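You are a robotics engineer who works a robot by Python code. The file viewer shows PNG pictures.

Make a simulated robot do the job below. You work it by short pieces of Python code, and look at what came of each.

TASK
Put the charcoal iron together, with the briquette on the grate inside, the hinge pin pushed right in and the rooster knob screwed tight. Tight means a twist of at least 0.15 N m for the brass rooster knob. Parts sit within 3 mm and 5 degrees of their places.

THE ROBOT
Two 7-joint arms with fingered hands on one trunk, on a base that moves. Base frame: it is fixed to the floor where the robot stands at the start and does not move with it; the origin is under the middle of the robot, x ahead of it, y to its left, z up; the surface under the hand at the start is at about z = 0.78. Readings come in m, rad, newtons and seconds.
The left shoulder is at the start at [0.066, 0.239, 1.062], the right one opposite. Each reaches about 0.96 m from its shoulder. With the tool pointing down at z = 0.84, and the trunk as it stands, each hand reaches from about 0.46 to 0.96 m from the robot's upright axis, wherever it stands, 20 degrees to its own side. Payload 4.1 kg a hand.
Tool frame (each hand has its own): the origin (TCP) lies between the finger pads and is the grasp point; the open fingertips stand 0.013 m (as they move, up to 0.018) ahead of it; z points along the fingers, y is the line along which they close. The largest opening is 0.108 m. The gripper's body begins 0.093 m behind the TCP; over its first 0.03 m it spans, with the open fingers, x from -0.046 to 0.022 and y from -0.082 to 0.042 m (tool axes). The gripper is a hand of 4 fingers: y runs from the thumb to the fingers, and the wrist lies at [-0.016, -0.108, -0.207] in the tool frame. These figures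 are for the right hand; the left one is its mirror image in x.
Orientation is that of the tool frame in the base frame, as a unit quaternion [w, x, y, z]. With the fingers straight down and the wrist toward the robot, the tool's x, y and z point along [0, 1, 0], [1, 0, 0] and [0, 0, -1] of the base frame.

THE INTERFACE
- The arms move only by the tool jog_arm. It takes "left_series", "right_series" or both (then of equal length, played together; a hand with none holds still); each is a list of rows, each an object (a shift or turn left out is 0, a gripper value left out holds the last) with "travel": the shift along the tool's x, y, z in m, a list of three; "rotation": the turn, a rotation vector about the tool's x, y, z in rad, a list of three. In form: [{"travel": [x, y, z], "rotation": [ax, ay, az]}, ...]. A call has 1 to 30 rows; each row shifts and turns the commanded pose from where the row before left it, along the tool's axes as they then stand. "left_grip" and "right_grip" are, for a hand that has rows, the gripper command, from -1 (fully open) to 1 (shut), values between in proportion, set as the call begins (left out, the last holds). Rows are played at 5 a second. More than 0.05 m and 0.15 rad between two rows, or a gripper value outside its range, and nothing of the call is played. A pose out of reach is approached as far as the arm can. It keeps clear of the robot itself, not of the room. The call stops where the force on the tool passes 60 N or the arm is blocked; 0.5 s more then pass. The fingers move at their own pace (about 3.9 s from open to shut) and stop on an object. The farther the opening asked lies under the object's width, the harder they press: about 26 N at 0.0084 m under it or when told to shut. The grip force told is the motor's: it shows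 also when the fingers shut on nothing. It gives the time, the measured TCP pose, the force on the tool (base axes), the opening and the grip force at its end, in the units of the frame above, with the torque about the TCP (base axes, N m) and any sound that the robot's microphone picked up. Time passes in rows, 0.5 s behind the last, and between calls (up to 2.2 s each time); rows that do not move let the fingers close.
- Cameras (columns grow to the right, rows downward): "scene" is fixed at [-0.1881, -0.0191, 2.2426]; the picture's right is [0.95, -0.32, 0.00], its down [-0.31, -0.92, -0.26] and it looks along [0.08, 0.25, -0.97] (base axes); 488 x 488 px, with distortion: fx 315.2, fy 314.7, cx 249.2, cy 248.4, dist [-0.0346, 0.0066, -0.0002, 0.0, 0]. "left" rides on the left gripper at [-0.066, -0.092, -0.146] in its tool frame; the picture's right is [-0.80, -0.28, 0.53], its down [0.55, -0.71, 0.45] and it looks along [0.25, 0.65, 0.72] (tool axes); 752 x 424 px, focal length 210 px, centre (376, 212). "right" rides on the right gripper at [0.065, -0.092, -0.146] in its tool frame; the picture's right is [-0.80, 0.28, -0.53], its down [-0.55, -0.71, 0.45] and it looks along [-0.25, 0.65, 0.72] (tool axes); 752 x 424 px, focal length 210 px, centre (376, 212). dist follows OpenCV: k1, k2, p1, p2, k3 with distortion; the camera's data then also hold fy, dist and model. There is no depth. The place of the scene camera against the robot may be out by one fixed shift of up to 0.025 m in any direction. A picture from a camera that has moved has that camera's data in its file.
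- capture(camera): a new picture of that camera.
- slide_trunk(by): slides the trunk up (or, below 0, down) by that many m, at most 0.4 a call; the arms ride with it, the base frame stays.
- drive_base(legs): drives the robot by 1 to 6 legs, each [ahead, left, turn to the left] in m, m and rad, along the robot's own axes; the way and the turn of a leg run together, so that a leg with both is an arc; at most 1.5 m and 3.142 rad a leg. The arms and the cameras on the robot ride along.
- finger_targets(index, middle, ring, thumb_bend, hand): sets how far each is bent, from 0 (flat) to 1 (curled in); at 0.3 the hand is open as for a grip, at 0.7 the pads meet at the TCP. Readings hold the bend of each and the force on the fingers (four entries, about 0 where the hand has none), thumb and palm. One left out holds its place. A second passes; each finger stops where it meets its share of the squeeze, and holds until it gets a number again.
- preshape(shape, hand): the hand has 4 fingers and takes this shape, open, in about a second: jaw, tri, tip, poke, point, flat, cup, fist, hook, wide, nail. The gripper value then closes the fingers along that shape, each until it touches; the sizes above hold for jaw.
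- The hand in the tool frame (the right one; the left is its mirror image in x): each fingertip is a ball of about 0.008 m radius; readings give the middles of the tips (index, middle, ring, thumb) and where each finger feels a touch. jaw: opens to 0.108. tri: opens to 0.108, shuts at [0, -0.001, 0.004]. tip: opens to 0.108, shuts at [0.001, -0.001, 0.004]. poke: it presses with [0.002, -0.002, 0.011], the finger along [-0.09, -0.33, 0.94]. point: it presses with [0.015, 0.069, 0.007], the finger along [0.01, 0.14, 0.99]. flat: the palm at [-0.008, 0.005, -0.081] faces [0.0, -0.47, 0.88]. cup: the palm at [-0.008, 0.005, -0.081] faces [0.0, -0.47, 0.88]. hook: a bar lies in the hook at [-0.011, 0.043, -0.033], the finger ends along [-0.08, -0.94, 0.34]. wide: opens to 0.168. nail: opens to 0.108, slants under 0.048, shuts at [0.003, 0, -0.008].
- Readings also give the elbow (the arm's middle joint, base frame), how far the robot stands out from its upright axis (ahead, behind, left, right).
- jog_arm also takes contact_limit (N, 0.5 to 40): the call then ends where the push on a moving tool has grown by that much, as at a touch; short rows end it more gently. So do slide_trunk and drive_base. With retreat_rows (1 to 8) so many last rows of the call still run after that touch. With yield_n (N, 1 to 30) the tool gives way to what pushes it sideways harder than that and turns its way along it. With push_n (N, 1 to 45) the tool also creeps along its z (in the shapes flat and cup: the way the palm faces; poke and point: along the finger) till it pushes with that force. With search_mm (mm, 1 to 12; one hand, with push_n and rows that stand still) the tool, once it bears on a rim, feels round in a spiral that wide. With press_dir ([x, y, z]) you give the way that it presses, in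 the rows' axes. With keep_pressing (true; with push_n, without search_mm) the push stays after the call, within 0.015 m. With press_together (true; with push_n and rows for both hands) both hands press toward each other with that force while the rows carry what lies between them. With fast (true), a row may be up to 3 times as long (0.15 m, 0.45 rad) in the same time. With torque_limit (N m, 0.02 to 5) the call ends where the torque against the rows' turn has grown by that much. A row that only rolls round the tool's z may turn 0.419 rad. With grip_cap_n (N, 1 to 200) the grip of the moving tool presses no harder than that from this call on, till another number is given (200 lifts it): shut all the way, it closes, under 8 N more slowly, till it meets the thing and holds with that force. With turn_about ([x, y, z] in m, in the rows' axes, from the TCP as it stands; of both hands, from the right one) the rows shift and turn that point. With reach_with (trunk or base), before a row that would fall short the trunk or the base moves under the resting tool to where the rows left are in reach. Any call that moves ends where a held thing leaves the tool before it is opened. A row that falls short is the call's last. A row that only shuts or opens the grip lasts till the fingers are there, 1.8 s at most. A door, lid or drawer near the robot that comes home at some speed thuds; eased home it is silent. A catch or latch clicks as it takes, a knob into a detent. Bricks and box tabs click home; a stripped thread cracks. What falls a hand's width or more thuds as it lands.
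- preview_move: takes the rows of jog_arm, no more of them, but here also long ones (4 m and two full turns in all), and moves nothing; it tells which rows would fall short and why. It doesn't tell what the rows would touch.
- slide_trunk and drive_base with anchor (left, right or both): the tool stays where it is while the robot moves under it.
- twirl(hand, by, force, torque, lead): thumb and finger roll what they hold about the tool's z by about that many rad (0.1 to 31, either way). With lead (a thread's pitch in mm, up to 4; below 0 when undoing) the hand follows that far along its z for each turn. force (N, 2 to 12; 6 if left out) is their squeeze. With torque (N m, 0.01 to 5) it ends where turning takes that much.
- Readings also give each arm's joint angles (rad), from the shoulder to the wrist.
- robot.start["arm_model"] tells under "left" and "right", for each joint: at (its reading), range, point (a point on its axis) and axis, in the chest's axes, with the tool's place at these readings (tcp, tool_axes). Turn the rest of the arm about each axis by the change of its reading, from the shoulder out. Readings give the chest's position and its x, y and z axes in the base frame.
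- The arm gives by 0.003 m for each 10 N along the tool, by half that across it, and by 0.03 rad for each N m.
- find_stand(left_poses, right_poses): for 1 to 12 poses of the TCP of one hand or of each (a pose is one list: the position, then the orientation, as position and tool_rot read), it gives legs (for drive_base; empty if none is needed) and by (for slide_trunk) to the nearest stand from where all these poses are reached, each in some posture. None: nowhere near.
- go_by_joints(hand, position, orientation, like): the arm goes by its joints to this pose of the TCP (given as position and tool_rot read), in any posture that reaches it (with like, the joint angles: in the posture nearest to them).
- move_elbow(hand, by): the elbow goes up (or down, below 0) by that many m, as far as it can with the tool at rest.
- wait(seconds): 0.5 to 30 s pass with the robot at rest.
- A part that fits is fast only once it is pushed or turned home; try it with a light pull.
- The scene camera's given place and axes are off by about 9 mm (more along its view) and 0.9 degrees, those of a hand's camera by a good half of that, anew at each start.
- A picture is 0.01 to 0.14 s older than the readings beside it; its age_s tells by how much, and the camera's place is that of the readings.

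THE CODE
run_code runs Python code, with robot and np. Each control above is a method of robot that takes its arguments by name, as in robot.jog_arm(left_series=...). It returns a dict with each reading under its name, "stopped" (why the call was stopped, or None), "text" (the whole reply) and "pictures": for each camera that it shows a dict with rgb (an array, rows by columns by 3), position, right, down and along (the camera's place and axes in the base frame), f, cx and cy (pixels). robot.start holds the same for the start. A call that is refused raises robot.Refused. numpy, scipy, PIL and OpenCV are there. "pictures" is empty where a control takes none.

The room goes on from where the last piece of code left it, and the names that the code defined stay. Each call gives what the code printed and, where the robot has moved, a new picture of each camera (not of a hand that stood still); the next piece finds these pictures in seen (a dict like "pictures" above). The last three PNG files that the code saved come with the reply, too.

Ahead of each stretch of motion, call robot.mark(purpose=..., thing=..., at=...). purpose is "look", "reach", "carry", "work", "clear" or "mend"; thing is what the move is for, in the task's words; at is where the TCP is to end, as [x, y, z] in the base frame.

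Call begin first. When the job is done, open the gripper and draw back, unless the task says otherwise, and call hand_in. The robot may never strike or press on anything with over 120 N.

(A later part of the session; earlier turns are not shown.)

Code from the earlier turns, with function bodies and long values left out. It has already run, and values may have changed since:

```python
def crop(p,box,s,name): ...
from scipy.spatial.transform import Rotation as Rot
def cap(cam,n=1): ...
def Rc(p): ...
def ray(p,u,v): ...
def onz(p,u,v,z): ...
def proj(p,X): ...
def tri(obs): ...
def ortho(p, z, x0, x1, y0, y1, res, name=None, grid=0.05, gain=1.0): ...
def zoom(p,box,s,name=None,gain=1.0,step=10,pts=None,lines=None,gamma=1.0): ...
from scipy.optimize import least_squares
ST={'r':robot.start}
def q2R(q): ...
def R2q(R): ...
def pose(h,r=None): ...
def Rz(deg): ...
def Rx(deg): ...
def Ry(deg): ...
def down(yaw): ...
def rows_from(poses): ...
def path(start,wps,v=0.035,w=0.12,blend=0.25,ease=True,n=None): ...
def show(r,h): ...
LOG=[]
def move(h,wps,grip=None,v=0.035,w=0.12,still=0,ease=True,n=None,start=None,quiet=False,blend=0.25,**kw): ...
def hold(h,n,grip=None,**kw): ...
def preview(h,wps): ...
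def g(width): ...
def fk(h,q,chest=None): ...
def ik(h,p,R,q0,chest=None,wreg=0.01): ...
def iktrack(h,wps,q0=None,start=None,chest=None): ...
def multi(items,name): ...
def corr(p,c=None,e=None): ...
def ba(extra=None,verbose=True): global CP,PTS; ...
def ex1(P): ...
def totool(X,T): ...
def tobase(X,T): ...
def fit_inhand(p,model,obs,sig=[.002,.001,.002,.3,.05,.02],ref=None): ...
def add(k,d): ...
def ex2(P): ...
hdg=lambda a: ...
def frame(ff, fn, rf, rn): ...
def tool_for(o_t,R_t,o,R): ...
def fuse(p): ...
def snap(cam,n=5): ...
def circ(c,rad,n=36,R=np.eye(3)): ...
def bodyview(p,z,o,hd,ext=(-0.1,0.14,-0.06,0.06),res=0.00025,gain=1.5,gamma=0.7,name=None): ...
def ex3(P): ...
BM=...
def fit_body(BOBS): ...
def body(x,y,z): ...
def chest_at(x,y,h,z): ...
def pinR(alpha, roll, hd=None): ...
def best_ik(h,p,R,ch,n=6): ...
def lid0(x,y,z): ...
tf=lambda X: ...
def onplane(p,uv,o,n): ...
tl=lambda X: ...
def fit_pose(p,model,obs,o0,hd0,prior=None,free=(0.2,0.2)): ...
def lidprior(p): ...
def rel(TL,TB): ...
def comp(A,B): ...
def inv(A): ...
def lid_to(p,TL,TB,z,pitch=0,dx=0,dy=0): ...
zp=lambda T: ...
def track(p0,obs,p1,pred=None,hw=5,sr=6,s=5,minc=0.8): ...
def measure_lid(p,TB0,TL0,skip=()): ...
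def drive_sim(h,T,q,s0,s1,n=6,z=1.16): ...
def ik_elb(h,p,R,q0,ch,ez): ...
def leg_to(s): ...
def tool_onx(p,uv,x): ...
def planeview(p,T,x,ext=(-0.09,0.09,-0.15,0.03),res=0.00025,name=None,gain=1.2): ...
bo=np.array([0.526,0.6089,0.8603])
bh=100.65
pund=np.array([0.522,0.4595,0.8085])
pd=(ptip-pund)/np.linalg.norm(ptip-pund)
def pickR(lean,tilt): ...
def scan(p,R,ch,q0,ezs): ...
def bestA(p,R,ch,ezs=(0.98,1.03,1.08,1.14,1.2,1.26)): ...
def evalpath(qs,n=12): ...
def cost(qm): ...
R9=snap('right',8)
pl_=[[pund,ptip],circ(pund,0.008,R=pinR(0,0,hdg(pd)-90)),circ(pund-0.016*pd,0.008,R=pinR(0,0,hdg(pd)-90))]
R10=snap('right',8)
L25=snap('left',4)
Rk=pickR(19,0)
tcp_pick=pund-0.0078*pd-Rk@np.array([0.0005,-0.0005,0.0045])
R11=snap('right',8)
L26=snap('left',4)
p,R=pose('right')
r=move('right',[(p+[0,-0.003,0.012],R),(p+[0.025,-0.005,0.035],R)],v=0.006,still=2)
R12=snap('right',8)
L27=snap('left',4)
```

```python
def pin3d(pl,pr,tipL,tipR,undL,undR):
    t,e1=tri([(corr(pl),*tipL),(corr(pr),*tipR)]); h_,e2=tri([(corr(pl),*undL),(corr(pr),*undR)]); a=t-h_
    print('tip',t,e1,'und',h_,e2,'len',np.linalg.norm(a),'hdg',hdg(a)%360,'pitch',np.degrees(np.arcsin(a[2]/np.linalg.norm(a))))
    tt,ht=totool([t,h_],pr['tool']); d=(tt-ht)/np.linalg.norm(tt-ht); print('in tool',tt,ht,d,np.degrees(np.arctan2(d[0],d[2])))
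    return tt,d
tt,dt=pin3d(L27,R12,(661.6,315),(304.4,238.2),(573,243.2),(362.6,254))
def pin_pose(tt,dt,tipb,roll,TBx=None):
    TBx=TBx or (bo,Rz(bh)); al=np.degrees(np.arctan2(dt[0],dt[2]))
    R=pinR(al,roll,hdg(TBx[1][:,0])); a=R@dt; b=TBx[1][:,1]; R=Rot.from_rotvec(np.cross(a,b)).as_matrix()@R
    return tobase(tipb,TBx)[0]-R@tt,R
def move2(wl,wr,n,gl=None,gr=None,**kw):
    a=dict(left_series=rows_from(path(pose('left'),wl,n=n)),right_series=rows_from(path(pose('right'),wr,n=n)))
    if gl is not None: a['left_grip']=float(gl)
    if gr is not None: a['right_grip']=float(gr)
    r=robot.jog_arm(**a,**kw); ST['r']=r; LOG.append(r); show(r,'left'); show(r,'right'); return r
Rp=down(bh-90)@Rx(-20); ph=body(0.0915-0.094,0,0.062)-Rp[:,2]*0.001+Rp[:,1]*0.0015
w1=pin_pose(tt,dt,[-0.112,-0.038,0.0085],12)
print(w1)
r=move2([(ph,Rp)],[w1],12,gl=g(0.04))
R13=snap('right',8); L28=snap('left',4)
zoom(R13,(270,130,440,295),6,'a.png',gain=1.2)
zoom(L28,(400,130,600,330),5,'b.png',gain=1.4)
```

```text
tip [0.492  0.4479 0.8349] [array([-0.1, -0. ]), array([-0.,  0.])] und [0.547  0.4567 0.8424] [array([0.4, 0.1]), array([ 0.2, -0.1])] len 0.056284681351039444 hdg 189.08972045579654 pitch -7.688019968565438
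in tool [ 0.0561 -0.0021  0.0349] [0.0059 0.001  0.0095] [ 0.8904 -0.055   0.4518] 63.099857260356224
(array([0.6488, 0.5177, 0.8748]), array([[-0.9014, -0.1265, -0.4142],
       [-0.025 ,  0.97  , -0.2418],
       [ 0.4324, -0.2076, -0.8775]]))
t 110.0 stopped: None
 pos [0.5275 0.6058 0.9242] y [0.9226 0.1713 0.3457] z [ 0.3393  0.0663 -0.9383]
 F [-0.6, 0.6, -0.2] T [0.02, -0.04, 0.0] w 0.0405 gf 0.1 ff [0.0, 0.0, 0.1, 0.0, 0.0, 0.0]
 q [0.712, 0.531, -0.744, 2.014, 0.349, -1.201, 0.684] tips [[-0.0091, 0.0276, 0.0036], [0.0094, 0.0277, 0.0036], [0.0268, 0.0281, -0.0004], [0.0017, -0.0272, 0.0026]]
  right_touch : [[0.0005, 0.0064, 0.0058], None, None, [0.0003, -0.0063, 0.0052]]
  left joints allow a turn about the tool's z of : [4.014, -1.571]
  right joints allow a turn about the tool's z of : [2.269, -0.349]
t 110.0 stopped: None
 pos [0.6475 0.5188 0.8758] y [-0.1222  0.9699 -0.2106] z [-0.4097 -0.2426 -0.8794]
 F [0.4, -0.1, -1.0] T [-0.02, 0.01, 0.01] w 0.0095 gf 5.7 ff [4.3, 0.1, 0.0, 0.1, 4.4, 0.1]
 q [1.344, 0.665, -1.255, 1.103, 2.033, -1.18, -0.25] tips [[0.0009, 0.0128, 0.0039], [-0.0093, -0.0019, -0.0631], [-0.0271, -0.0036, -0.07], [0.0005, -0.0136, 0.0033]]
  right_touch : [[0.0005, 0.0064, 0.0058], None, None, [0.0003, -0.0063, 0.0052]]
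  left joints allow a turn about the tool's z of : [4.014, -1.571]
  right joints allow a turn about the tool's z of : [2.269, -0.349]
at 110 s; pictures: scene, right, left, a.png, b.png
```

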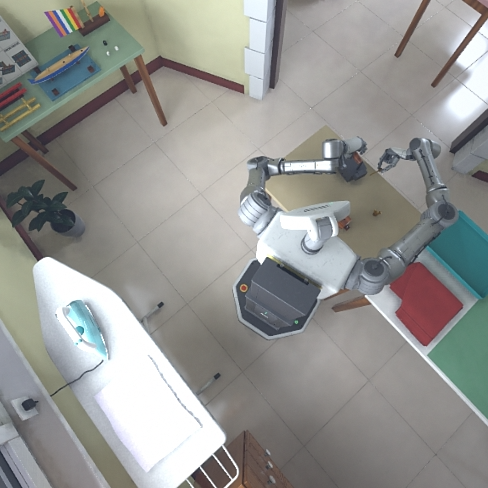

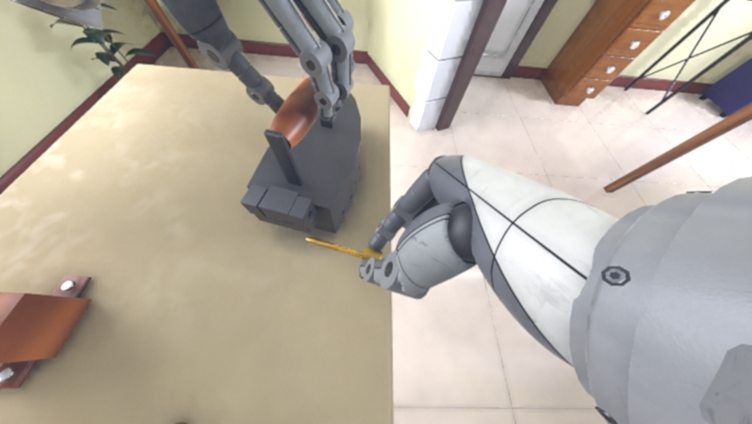

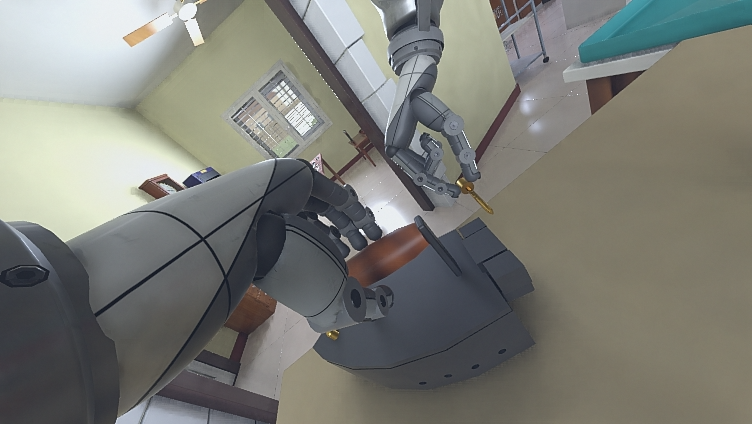

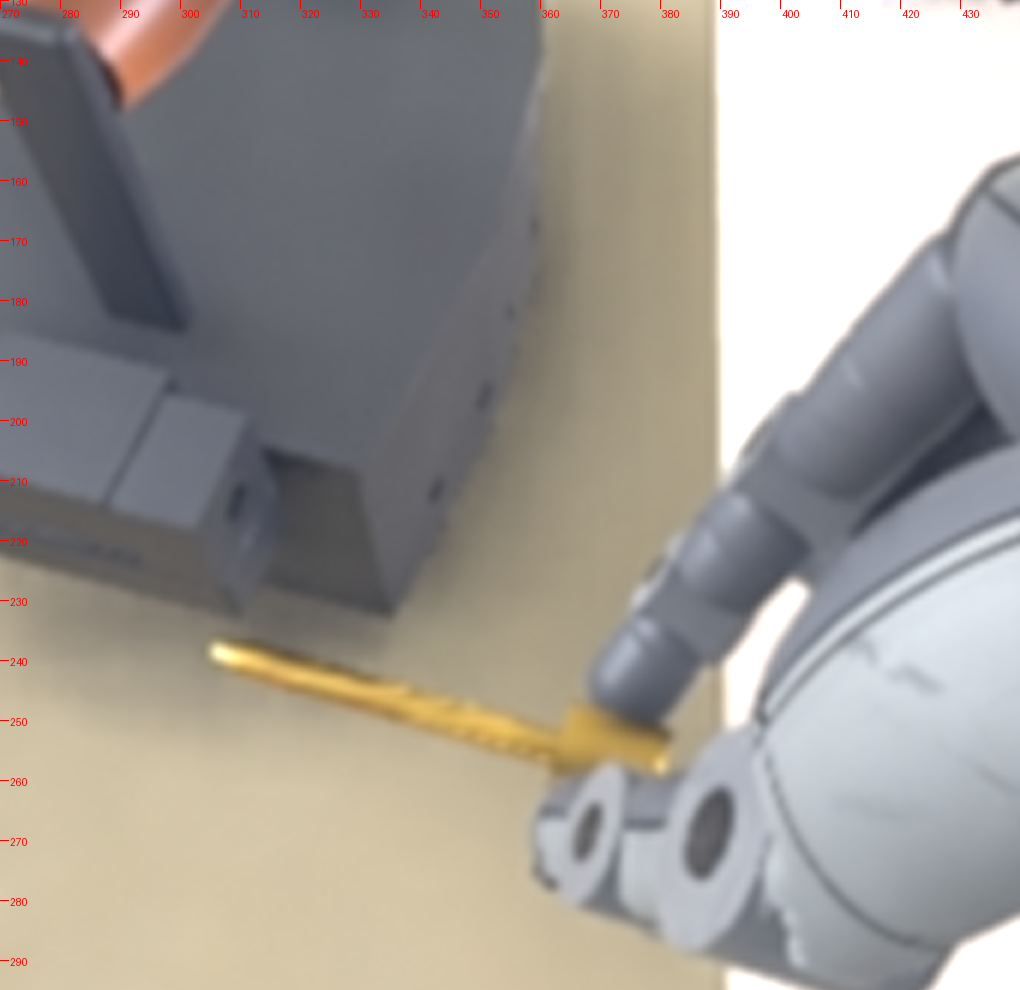

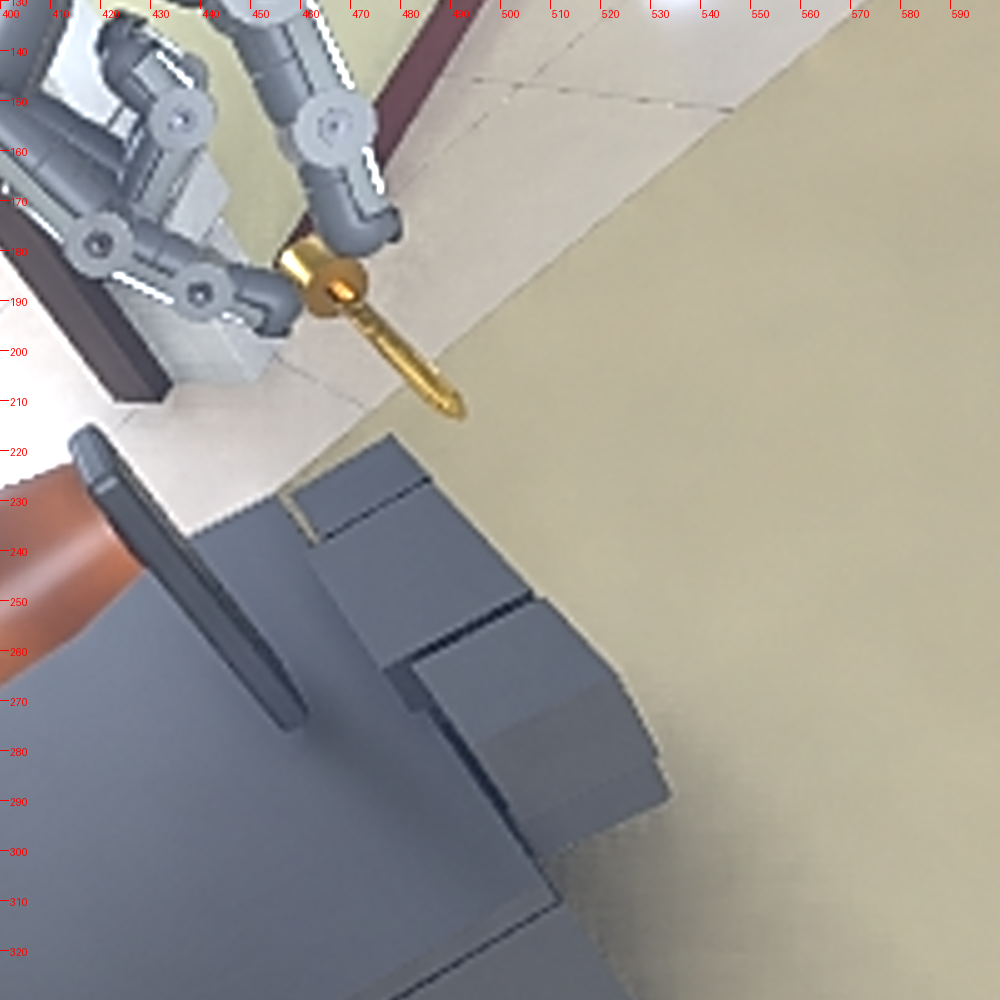

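```python
r=hold('left',1,grip=1,grip_cap_n=14); show(r,'right')
R14=snap('right',10); L29=snap('left',6)
zoom(R14,(235,175,385,270),8,'a.png',gain=1.5)
zoom(L29,(445,170,545,300),8,'b.png',gain=1.4)
```

```text
t 111.7 stopped: None
 pos [0.5276 0.606  0.9241] y [0.923  0.1711 0.3445] z [ 0.3379  0.0676 -0.9388]
 F [2.2, 0.9, 1.3] T [0.05, 0.04, -0.03] w 0.0238 gf 13.9 ff [6.3, 5.1, 2.6, 0.0, 12.3, 0.0]
 q [0.712, 0.532, -0.744, 2.014, 0.351, -1.199, 0.682] tips [[-0.0091, 0.0191, 0.004], [0.0104, 0.0191, 0.0046], [0.0282, 0.0185, 0.0012], [0.0005, -0.0208, 0.0037]]
  left_mean force : [0.91, 0.36, 0.18]
  left_touch : [[-0.0083, 0.014, 0.0029], [0.0092, 0.013, 0.004], [0.0254, 0.0121, 0.0009], [0.0009, -0.0139, 0.0017]]
  right_mean force : [-0.16, 0.08, -0.35]
  right_touch : [[-0.0002, 0.0067, 0.0055], None, None, [-0.0002, -0.0065, 0.0059]]
  left joints allow a turn about the tool's z of : [4.014, -1.571]
t 111.7 stopped: None
 pos [0.6476 0.5188 0.8757] y [-0.1222  0.9699 -0.2106] z [-0.4097 -0.2426 -0.8794]
 F [0.5, -0.6, -0.3] T [0.01, 0.0, -0.05] w 0.0095 gf 5.7 ff [4.4, 0.0, 0.0, 0.0, 4.3, 0.0]
 q [1.344, 0.665, -1.255, 1.105, 2.033, -1.18, -0.25] tips [[0.0009, 0.0128, 0.0039], [-0.0093, -0.0019, -0.0631], [-0.0271, -0.0036, -0.07], [0.0005, -0.0136, 0.0033]]
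  left_mean force : [0.91, 0.36, 0.18]
  left_touch : [[-0.0083, 0.014, 0.0029], [0.0092, 0.013, 0.004], [0.0254, 0.0121, 0.0009], [0.0009, -0.0139, 0.0017]]
  right_mean force : [-0.16, 0.08, -0.35]
  right_touch : [[-0.0002, 0.0067, 0.0055], None, None, [-0.0002, -0.0065, 0.0059]]
  left joints allow a turn about the tool's z of : [4.014, -1.571]
at 112 s; pictures: scene, left, a.png, b.png
```

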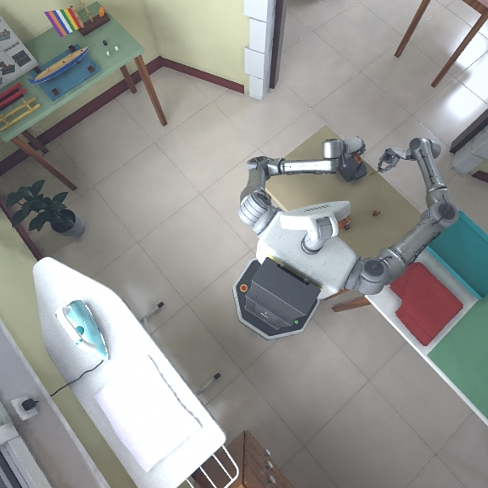

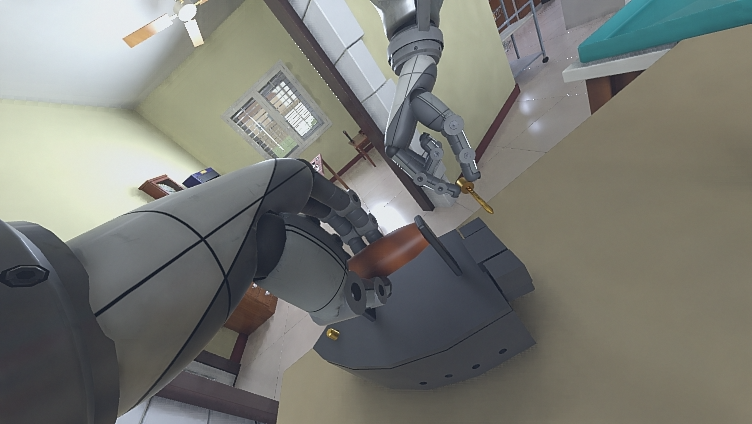

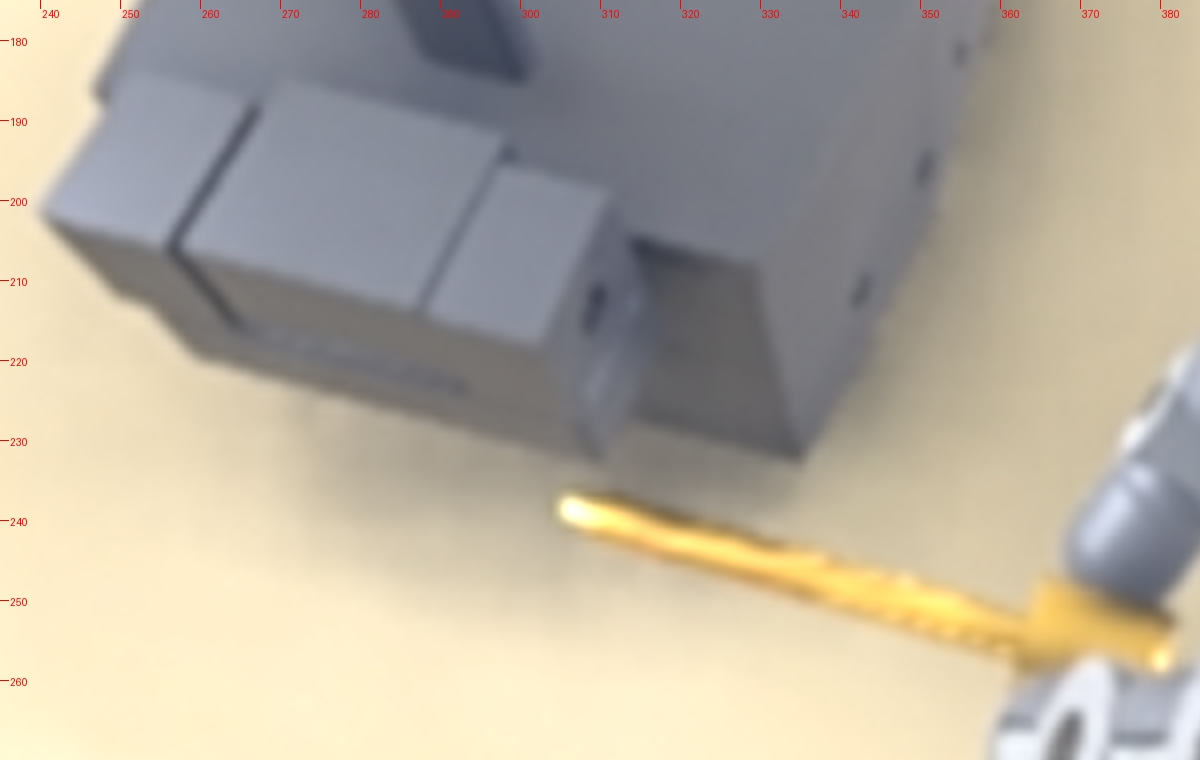

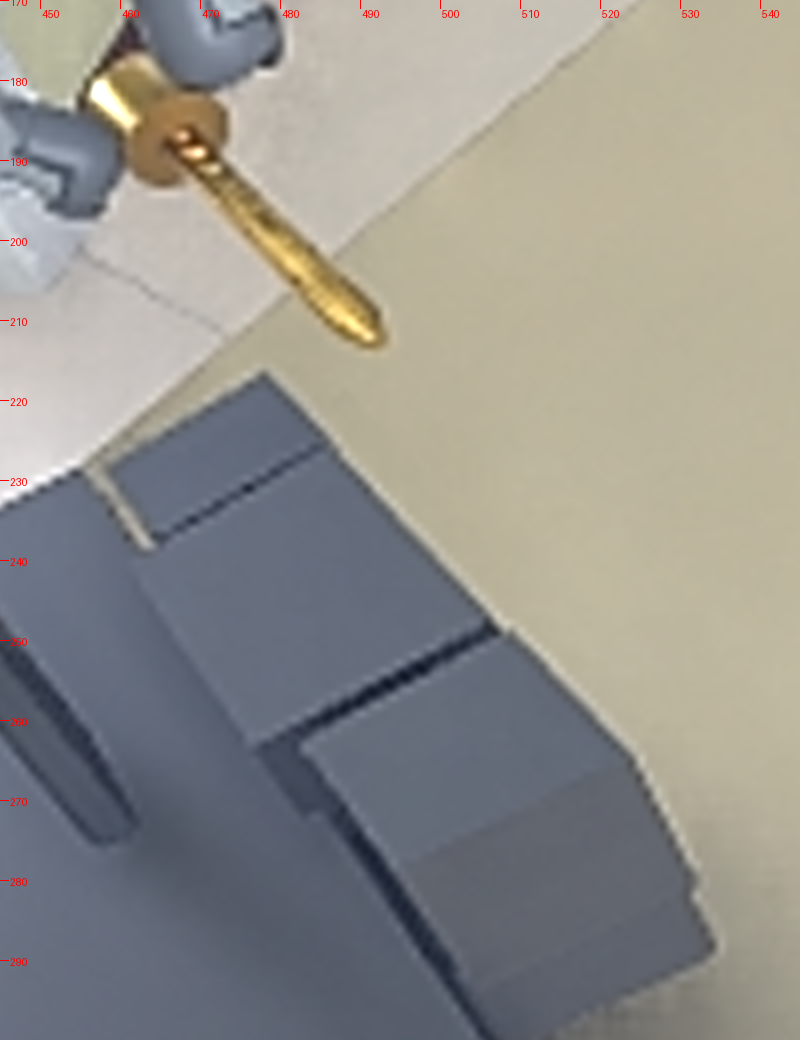

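```python
TB=(bo,Rz(bh))
BM['f_ro']=np.array([-.0967,-.030,.0186]); BM['f_fo']=np.array([-.0757,-.030,.0186]); BM['hole']=np.array([-.0858,-.030,.0086])
def anchored(p,obs):
    c=corr(p); X=tobase([BM[k] for k in obs],TB); d=np.array(list(obs.values()))-proj(c,X); print(p['cam'],'anchor px',d.round(1).tolist())
    c['cx']+=d[:,0].mean(); c['cy']+=d[:,1].mean(); return c
def pin_state(pl,pr,aL,aR,tipL,tipR,undL,undR):
    cl=anchored(pl,aL); cr_=anchored(pr,aR)
    t,e1=tri([(cl,*tipL),(cr_,*tipR)]); h_,e2=tri([(cl,*undL),(cr_,*undR)]); t,h_=totool([t,h_],TB); a=t-h_
    print('tip',(t*1000).round(1),e1,'und',(h_*1000).round(1),e2,'len %.1f'%(1000*np.linalg.norm(a)),'dir deg',np.degrees(a[[0,2]]/a[1]).round(1))
    return t,h_
aL=dict(f_ro=(478.2,216.3),f_fo=(458.2,228.4))
t,h_=pin_state(L29,R14,aL,dict(f_ro=(302.4,218),f_fo=(311.2,198.6),hole=(309.5,213)),(492.2,212.6),(304.5,238.2),(467.4,187.2),(362.8,254.2))
def pin_move(t,h_,tipb,gain=1.0):
    # relative tool target that puts the tip at tipb with the pin along the hinge
    p,R=pose('right'); a=TB[1]@(t-h_); a/=np.linalg.norm(a); dR=Rot.from_rotvec(gain*np.cross(a,TB[1][:,1])).as_matrix()
    tb=tobase(t,TB)[0]; return tobase(tipb,TB)[0]+dR@(p-tb),dR@R
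tg=pin_move(t,h_,BM['hole']+[0,-0.0045,0]); print(tg[0]-pose('right')[0])
```

```text
left anchor px [[-0.2, -0.3], [-0.3, -0.2]]
right anchor px [[1.6, 0.1], [1.4, -0.7], [1.6, -0.0]]
tip [-110.9  -35.9    7.7] [array([ 0.7, -0.1]), array([ 0.4, -0.5])] und [-112.3  -92.2    8.7] [array([-0.1,  0. ]), array([-0.1,  0.1])] len 56.3 dir deg [ 1.4 -1.1]
[-0.0062  0.026  -0.0003]
at 112 s; pictures: none, as the robot has not moved
```

```python
r=move('right',[tg],v=0.006,w=0.02)
R15=snap('right',10); L30=snap('left',6)
zoom(R15,(270,195,400,280),9,'a.png',gain=1.3)
zoom(L30,(420,175,520,265),10,'b.png',gain=1.4)
```

```text
t 114.2 stopped: None
 pos [0.6436 0.5435 0.8755] y [-0.1535  0.9641 -0.2168] z [-0.4161 -0.2621 -0.8707]
 F [-0.4, 1.4, -0.8] T [0.03, -0.04, 0.03] w 0.0095 gf 5.5 ff [4.3, 0.0, 0.0, 0.0, 4.4, 0.1]
 q [1.365, 0.564, -1.229, 0.953, 2.035, -1.244, -0.305] tips [[0.0009, 0.0128, 0.0039], [-0.0093, -0.0019, -0.0631], [-0.0271, -0.0036, -0.07], [0.0005, -0.0136, 0.0033]]
  left_touch : [[-0.009, 0.0133, 0.003], [0.0087, 0.0134, 0.0038], [0.026, 0.0124, 0.001], [0.0014, -0.0153, 0.002]]
  right_touch : [[0.0001, 0.0071, 0.0064], None, None, [0.0004, -0.0074, 0.0046]]
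  right joints allow a turn about the tool's z of : [2.094, -0.175]
at 114 s; pictures: scene, right, a.png, b.png
```

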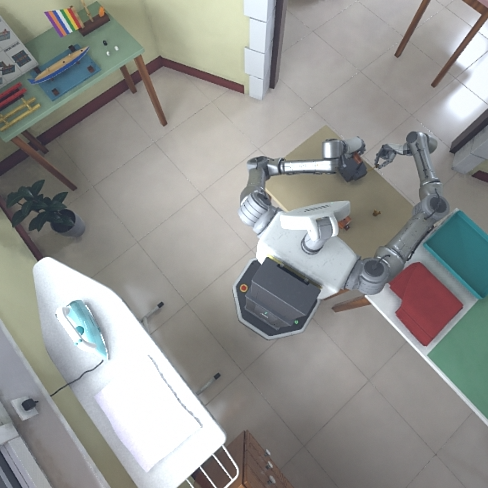

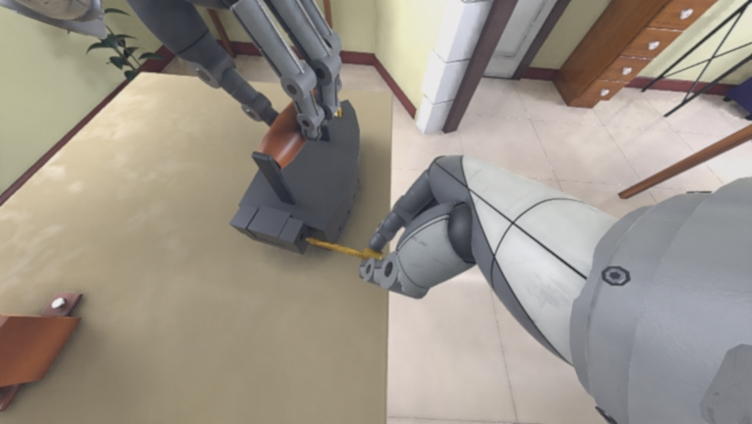

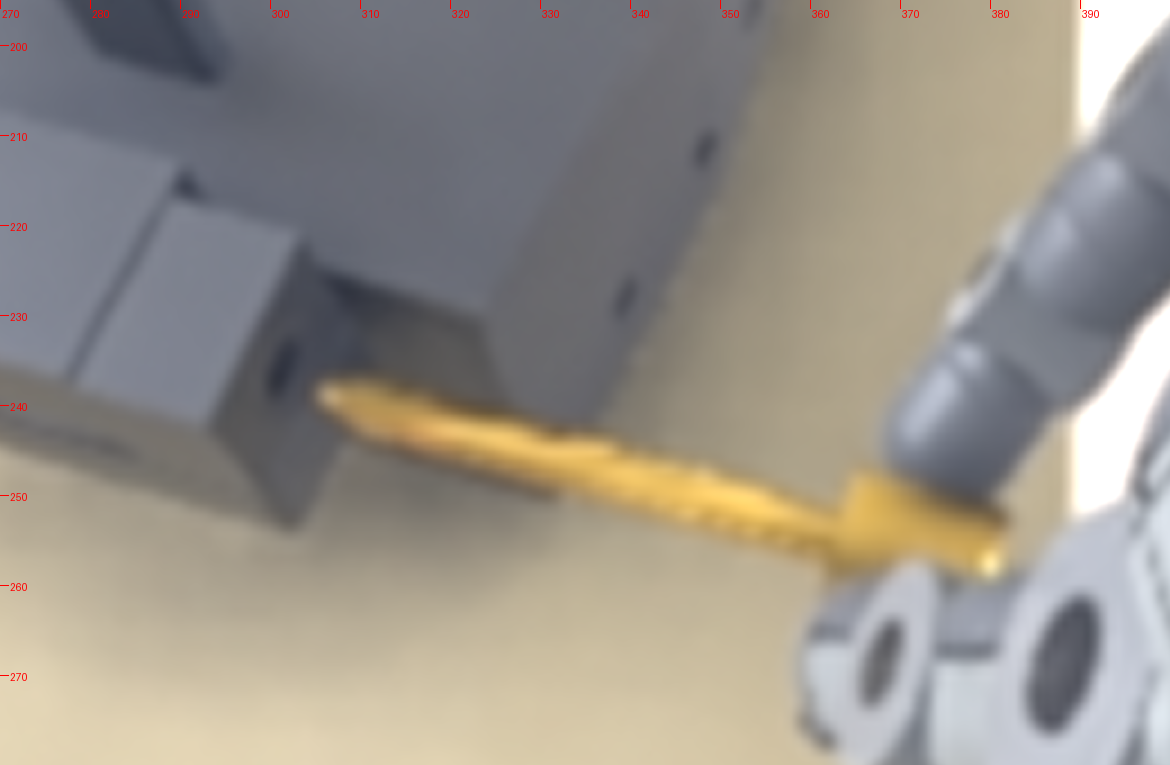

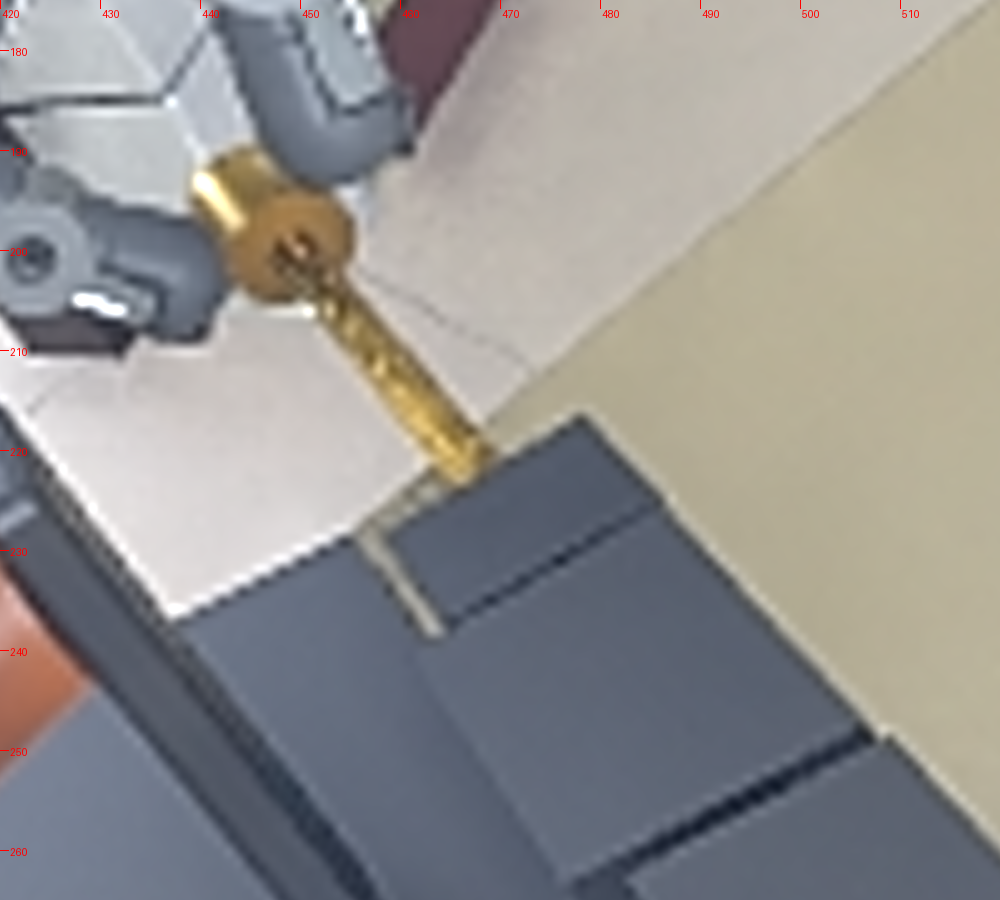

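```python
def pin_fit(pl,pr,aL,aR,undL,undR,lineL=None,tipR=None,lineR=None):
    cl=anchored(pl,aL); cr_=anchored(pr,aR)
    def ends(x):
        d=np.array([x[3],1,x[4]]); return x[:3],x[:3]+0.056*d/np.linalg.norm(d)
    def ld(c,h_,t,uv):
        a,b=proj(c,tobase([h_,t],TB)); n=np.array([-(b-a)[1],(b-a)[0]]); return (np.array(uv)-a)@n/np.linalg.norm(n)
    def f(x):
        h_,t=ends(x); r=[proj(cl,tobase(h_,TB))[0]-undL,proj(cr_,tobase(h_,TB))[0]-undR,x[3:]*2]
        if tipR: r.append(proj(cr_,tobase(t,TB))[0]-tipR)
        if lineL: r.append([ld(cl,h_,t,lineL)])
        if lineR: r.append([ld(cr_,h_,t,lineR)])
        return np.concatenate(r)
    s=least_squares(f,[-.086,-.09,.008,0,0],x_scale=0.001); h_,t=ends(s.x)
    print('tip',(t*1000).round(1),'und',(h_*1000).round(1),'deg',np.degrees(s.x[3:]).round(1),'res',s.fun.round(1)); return t,h_
t,h_=pin_fit(L30,R15,aL,dict(f_ro=(293.2,242.4),f_fo=(303.3,220.6),hole=(301.4,235.7)),(449,199.6),(362.8,254.3),lineL=(466.3,221.8),tipR=(304.8,238.6))
```

```text
left anchor px [[-0.3, -0.3], [-0.4, -0.1]]
right anchor px [[2.1, -0.0], [1.7, -1.1], [1.7, 0.1]]
tip [-87.1 -34.3   7.4] und [-86.9 -90.3   9.1] deg [-0.2 -1.8] res [ 0.   0.2 -0.4 -0.2 -0.  -0.1  0.7 -0.4  0.8]
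at 114 s; pictures: none, as the robot has not moved
```

```python
robot.mark(purpose='work',thing='hinge pin',at=[float(v) for v in body(-0.086,-0.045,0.015)])
wp=[pin_move(t,h_,BM['hole']+[0,-0.003,0],0.6),pin_move(t,h_,BM['hole']+[0,0.049,0],0.6)]
r=move('right',wp,v=0.0022,w=0.012,ease=False,blend=0.1,contact_limit=3.5); show(r,'left')
R16=snap('right',10); L31=snap('left',6)
zoom(R16,(270,195,410,290),8,'a.png',gain=1.3)
zoom(L31,(420,175,540,290),8,'b.png',gain=1.4)
```

```text
t 119.9 stopped: stopped in row 26 (right hand): the force on the tool changed by as much as was asked; the commanded pose now lies on the row's line, as far along as the tool got
 pos [0.5945 0.535  0.8768] y [-0.159   0.9646 -0.2104] z [-0.4361 -0.2598 -0.8616]
 F [1.5, -0.2, -0.5] T [-0.01, -0.04, -0.02] w 0.0096 gf 8.2 ff [9.1, 0.0, 0.0, 0.0, 6.9, 0.0]
 q [1.349, 0.653, -1.278, 1.225, 2.037, -1.131, -0.15] tips [[0.0013, 0.0123, 0.0047], [-0.0093, -0.0019, -0.0631], [-0.0271, -0.0036, -0.07], [0.0005, -0.0136, 0.0033]]
  left_touch : [[-0.0073, 0.0131, 0.003], [0.0091, 0.0135, 0.0032], [0.0253, 0.0126, 0.0012], [0.0011, -0.0162, 0.0015]]
  right_touch : [[0.0004, 0.0093, 0.007], None, None, [0.0001, -0.0066, 0.0043]]
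  right joints allow a turn about the tool's z of : [2.443, -0.524]
  stopped in row 26 (right hand) : the force on the tool changed by as much as was asked; the commanded pose now lies on the row's line, as far along as the tool got
t 119.9 stopped: stopped in row 26 (right hand): the force on the tool changed by as much as was asked; the commanded pose now lies on the row's line, as far along as the tool got
 pos [0.527  0.6061 0.9242] y [0.9239 0.17   0.3429] z [ 0.3365  0.0658 -0.9394]
 F [-0.7, -0.1, 0.3] T [0.0, 0.04, -0.05] w 0.0236 gf 14.2 ff [6.3, 4.6, 1.8, 0.0, 12.5, 0.0]
 q [0.712, 0.532, -0.744, 2.016, 0.353, -1.201, 0.682] tips [[-0.0097, 0.018, 0.0036], [0.0089, 0.0183, 0.0049], [0.0283, 0.0168, 0.0001], [0.001, -0.0223, 0.003]]
  left_touch : [[-0.0073, 0.0131, 0.003], [0.0091, 0.0135, 0.0032], [0.0253, 0.0126, 0.0012], [0.0011, -0.0162, 0.0015]]
  right_touch : [[0.0004, 0.0093, 0.007], None, None, [0.0001, -0.0066, 0.0043]]
  right joints allow a turn about the tool's z of : [2.443, -0.524]
  stopped in row 26 (right hand) : the force on the tool changed by as much as was asked; the commanded pose now lies on the row's line, as far along as the tool got
at 120 s; pictures: scene, right, a.png, b.png
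```

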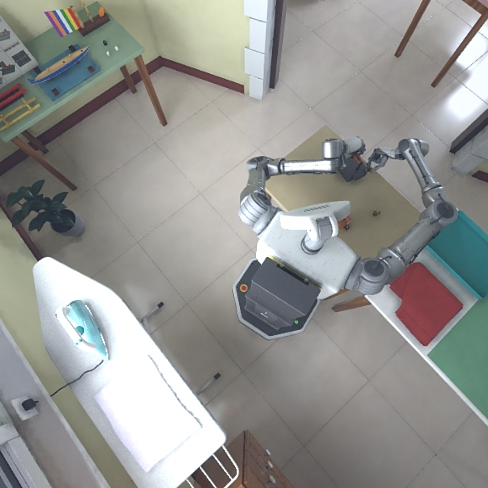

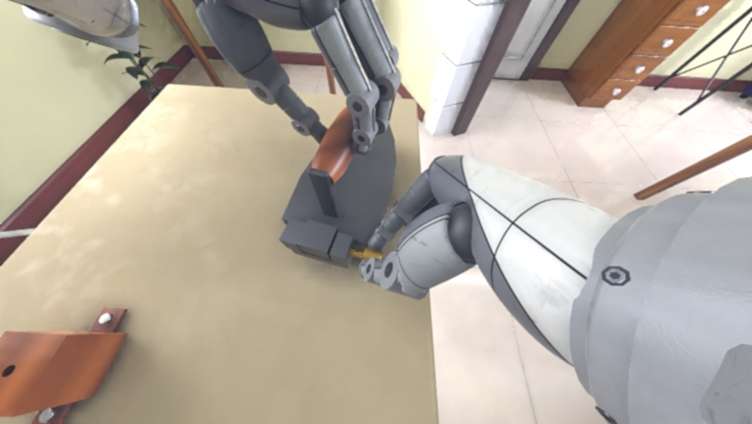

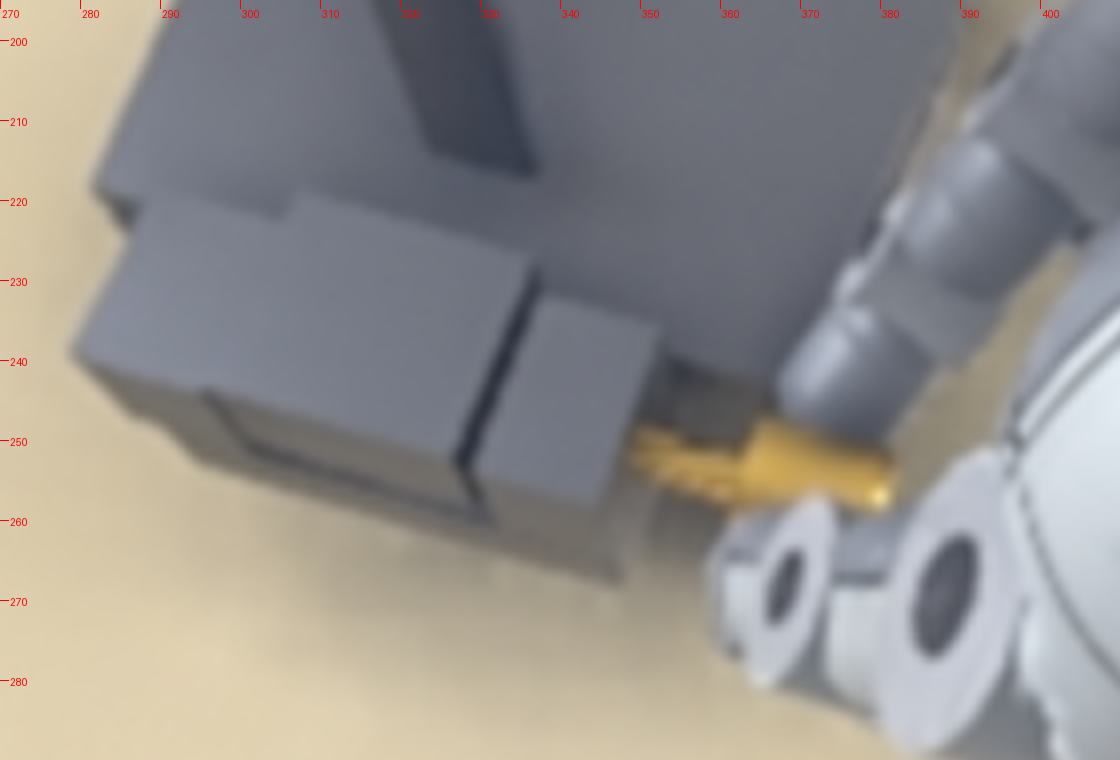

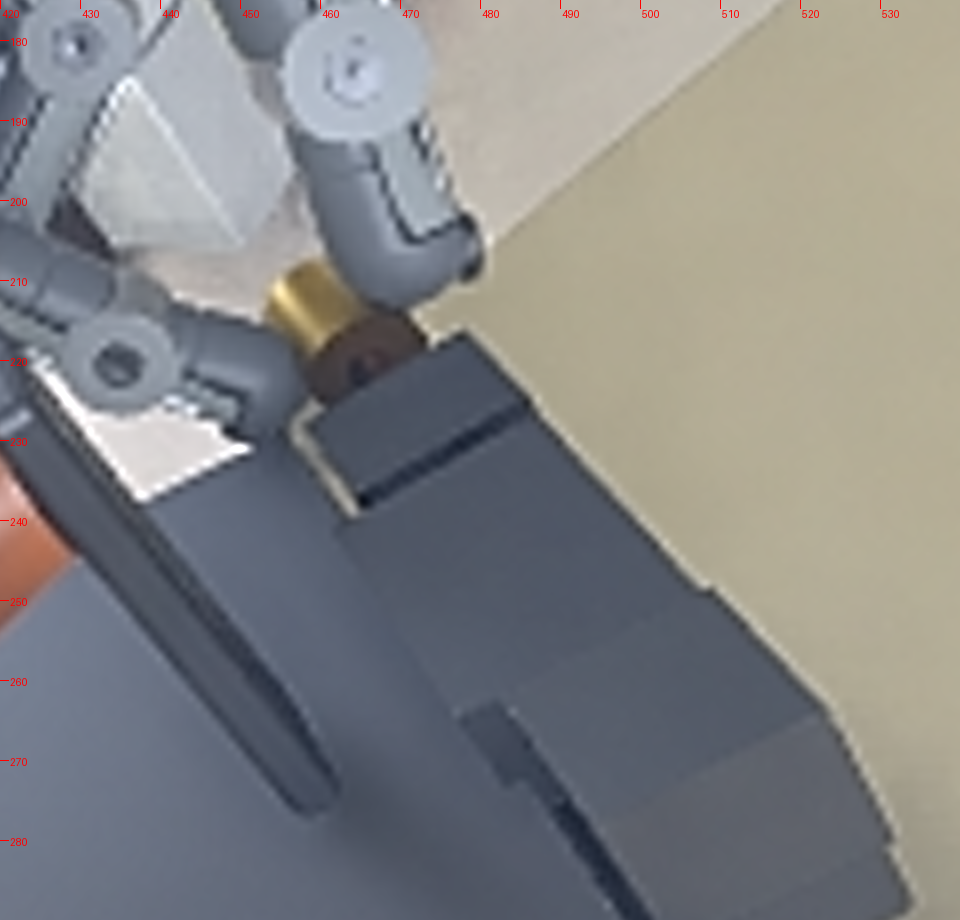

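```python
ex,ey=TB[1][:,0],TB[1][:,1]
r=hold('right',1,grip=g(0.022))
p,R=pose('right'); print(totool(p,TB))
Rpush=pinR(52,0)
# aim the seam between the shut tips 2 mm ahead of the head's middle
def push_pose(y): return tobase([-0.0858+0.001,y,0.0086+0.002],TB)[0]-Rpush@np.array([0.001,-0.001,0.004]),Rpush
wp=[(p-0.026*ey,R),push_pose(-0.078)]
preview('right',wp+[push_pose(-0.055)])
r=move('right',wp,v=0.007,w=0.06,blend=0.3)
r=hold('right',1,grip=1,grip_cap_n=200)
R17=snap('right',10); L32=snap('left',6)
print(totool(tobase(R17['tips'],R17['tool']),TB))
zoom(R17,(270,195,410,300),8,'a.png',gain=1.3)
zoom(L32,(420,175,540,290),8,'b.png',gain=1.4)
```

```text
t 121.4 stopped: None
 pos [0.5944 0.5349 0.877 ] y [-0.159   0.9646 -0.2104] z [-0.4361 -0.2598 -0.8616]
 F [1.4, 0.1, -0.4] T [-0.01, -0.02, 0.01] w 0.0261 gf 0.0 ff [1.3, 0.0, 0.0, 0.1, 0.0, 0.1]
 q [1.349, 0.653, -1.278, 1.223, 2.037, -1.133, -0.152] tips [[0.0002, 0.0221, 0.0039], [-0.0093, -0.0044, -0.0531], [-0.0277, -0.0086, -0.0606], [-0.0006, -0.0196, 0.003]]
  left_mean force : [-0.31, 0.02, 0.27]
  left_touch : [[-0.008, 0.0134, 0.0023], [0.0087, 0.0121, 0.0031], [0.026, 0.0126, 0.0018], [0.001, -0.0164, 0.0016]]
  right_mean force : [1.71, -0.03, -0.18]
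  right_touch : [[0.0038, 0.0234, 0.0129], None, None, None]
  right joints allow a turn about the tool's z of : [2.443, -0.524]
[[-0.0854 -0.0535  0.0167]]
every row is in reach
right fingertips at the last pose, as now bent (base frame): [[0.593, 0.558, 0.87], [0.639, 0.54, 0.909], [0.659, 0.54, 0.904], [0.602, 0.518, 0.87]]
t 123.9 stopped: None
 pos [0.6224 0.5409 0.8728] y [-0.1827  0.9832 -0.0049] z [-0.6015 -0.1157 -0.7905]
 F [-0.6, 0.8, -0.4] T [-0.01, -0.02, 0.01] w 0.0229 gf 0.0 ff [0.0, 0.0, 0.1, 0.0, 0.0, 0.0]
 q [1.25, 0.569, -1.065, 0.908, 2.189, -1.271, -0.456] tips [[-0.0001, 0.0193, 0.0039], [-0.0087, -0.0038, -0.0509], [-0.0276, -0.0075, -0.0602], [-0.0006, -0.0196, 0.003]]
  left_touch : [[-0.0083, 0.0132, 0.003], [0.0089, 0.012, 0.0023], [0.026, 0.0113, 0.0007], [0.0009, -0.0159, 0.0025]]
  right joints allow a turn about the tool's z of : [2.269, -0.175]
t 125.4 stopped: None
 pos [0.6224 0.541  0.8729] y [-0.1827  0.9832 -0.0049] z [-0.6015 -0.1157 -0.7905]
 F [0.2, 0.5, -0.1] T [-0.04, 0.0, -0.03] w 0.0 gf 3.3 ff [0.0, 0.1, 0.0, 0.0, 0.1, 0.0]
 q [1.251, 0.569, -1.066, 0.908, 2.187, -1.271, -0.454] tips [[0.0017, 0.0064, 0.0051], [-0.0087, -0.0038, -0.0509], [-0.0276, -0.0075, -0.0602], [0.0008, -0.0082, 0.004]]
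  left_mean force : [0.14, 0.3, 0.17]
  left_touch : [[-0.0084, 0.0126, 0.0027], [0.0095, 0.0115, 0.0033], [0.0251, 0.0123, 0.0007], [0.0011, -0.0159, 0.0029]]
  right_mean force : [-0.16, -0.12, 0.07]
  right joints allow a turn about the tool's z of : [2.269, -0.175]
[[-0.0776 -0.0767  0.0089]
 [-0.0876 -0.1192  0.0468]
 [-0.0914 -0.1398  0.0426]
 [-0.0922 -0.078   0.0093]]
at 125 s; pictures: scene, right, a.png, b.png
```

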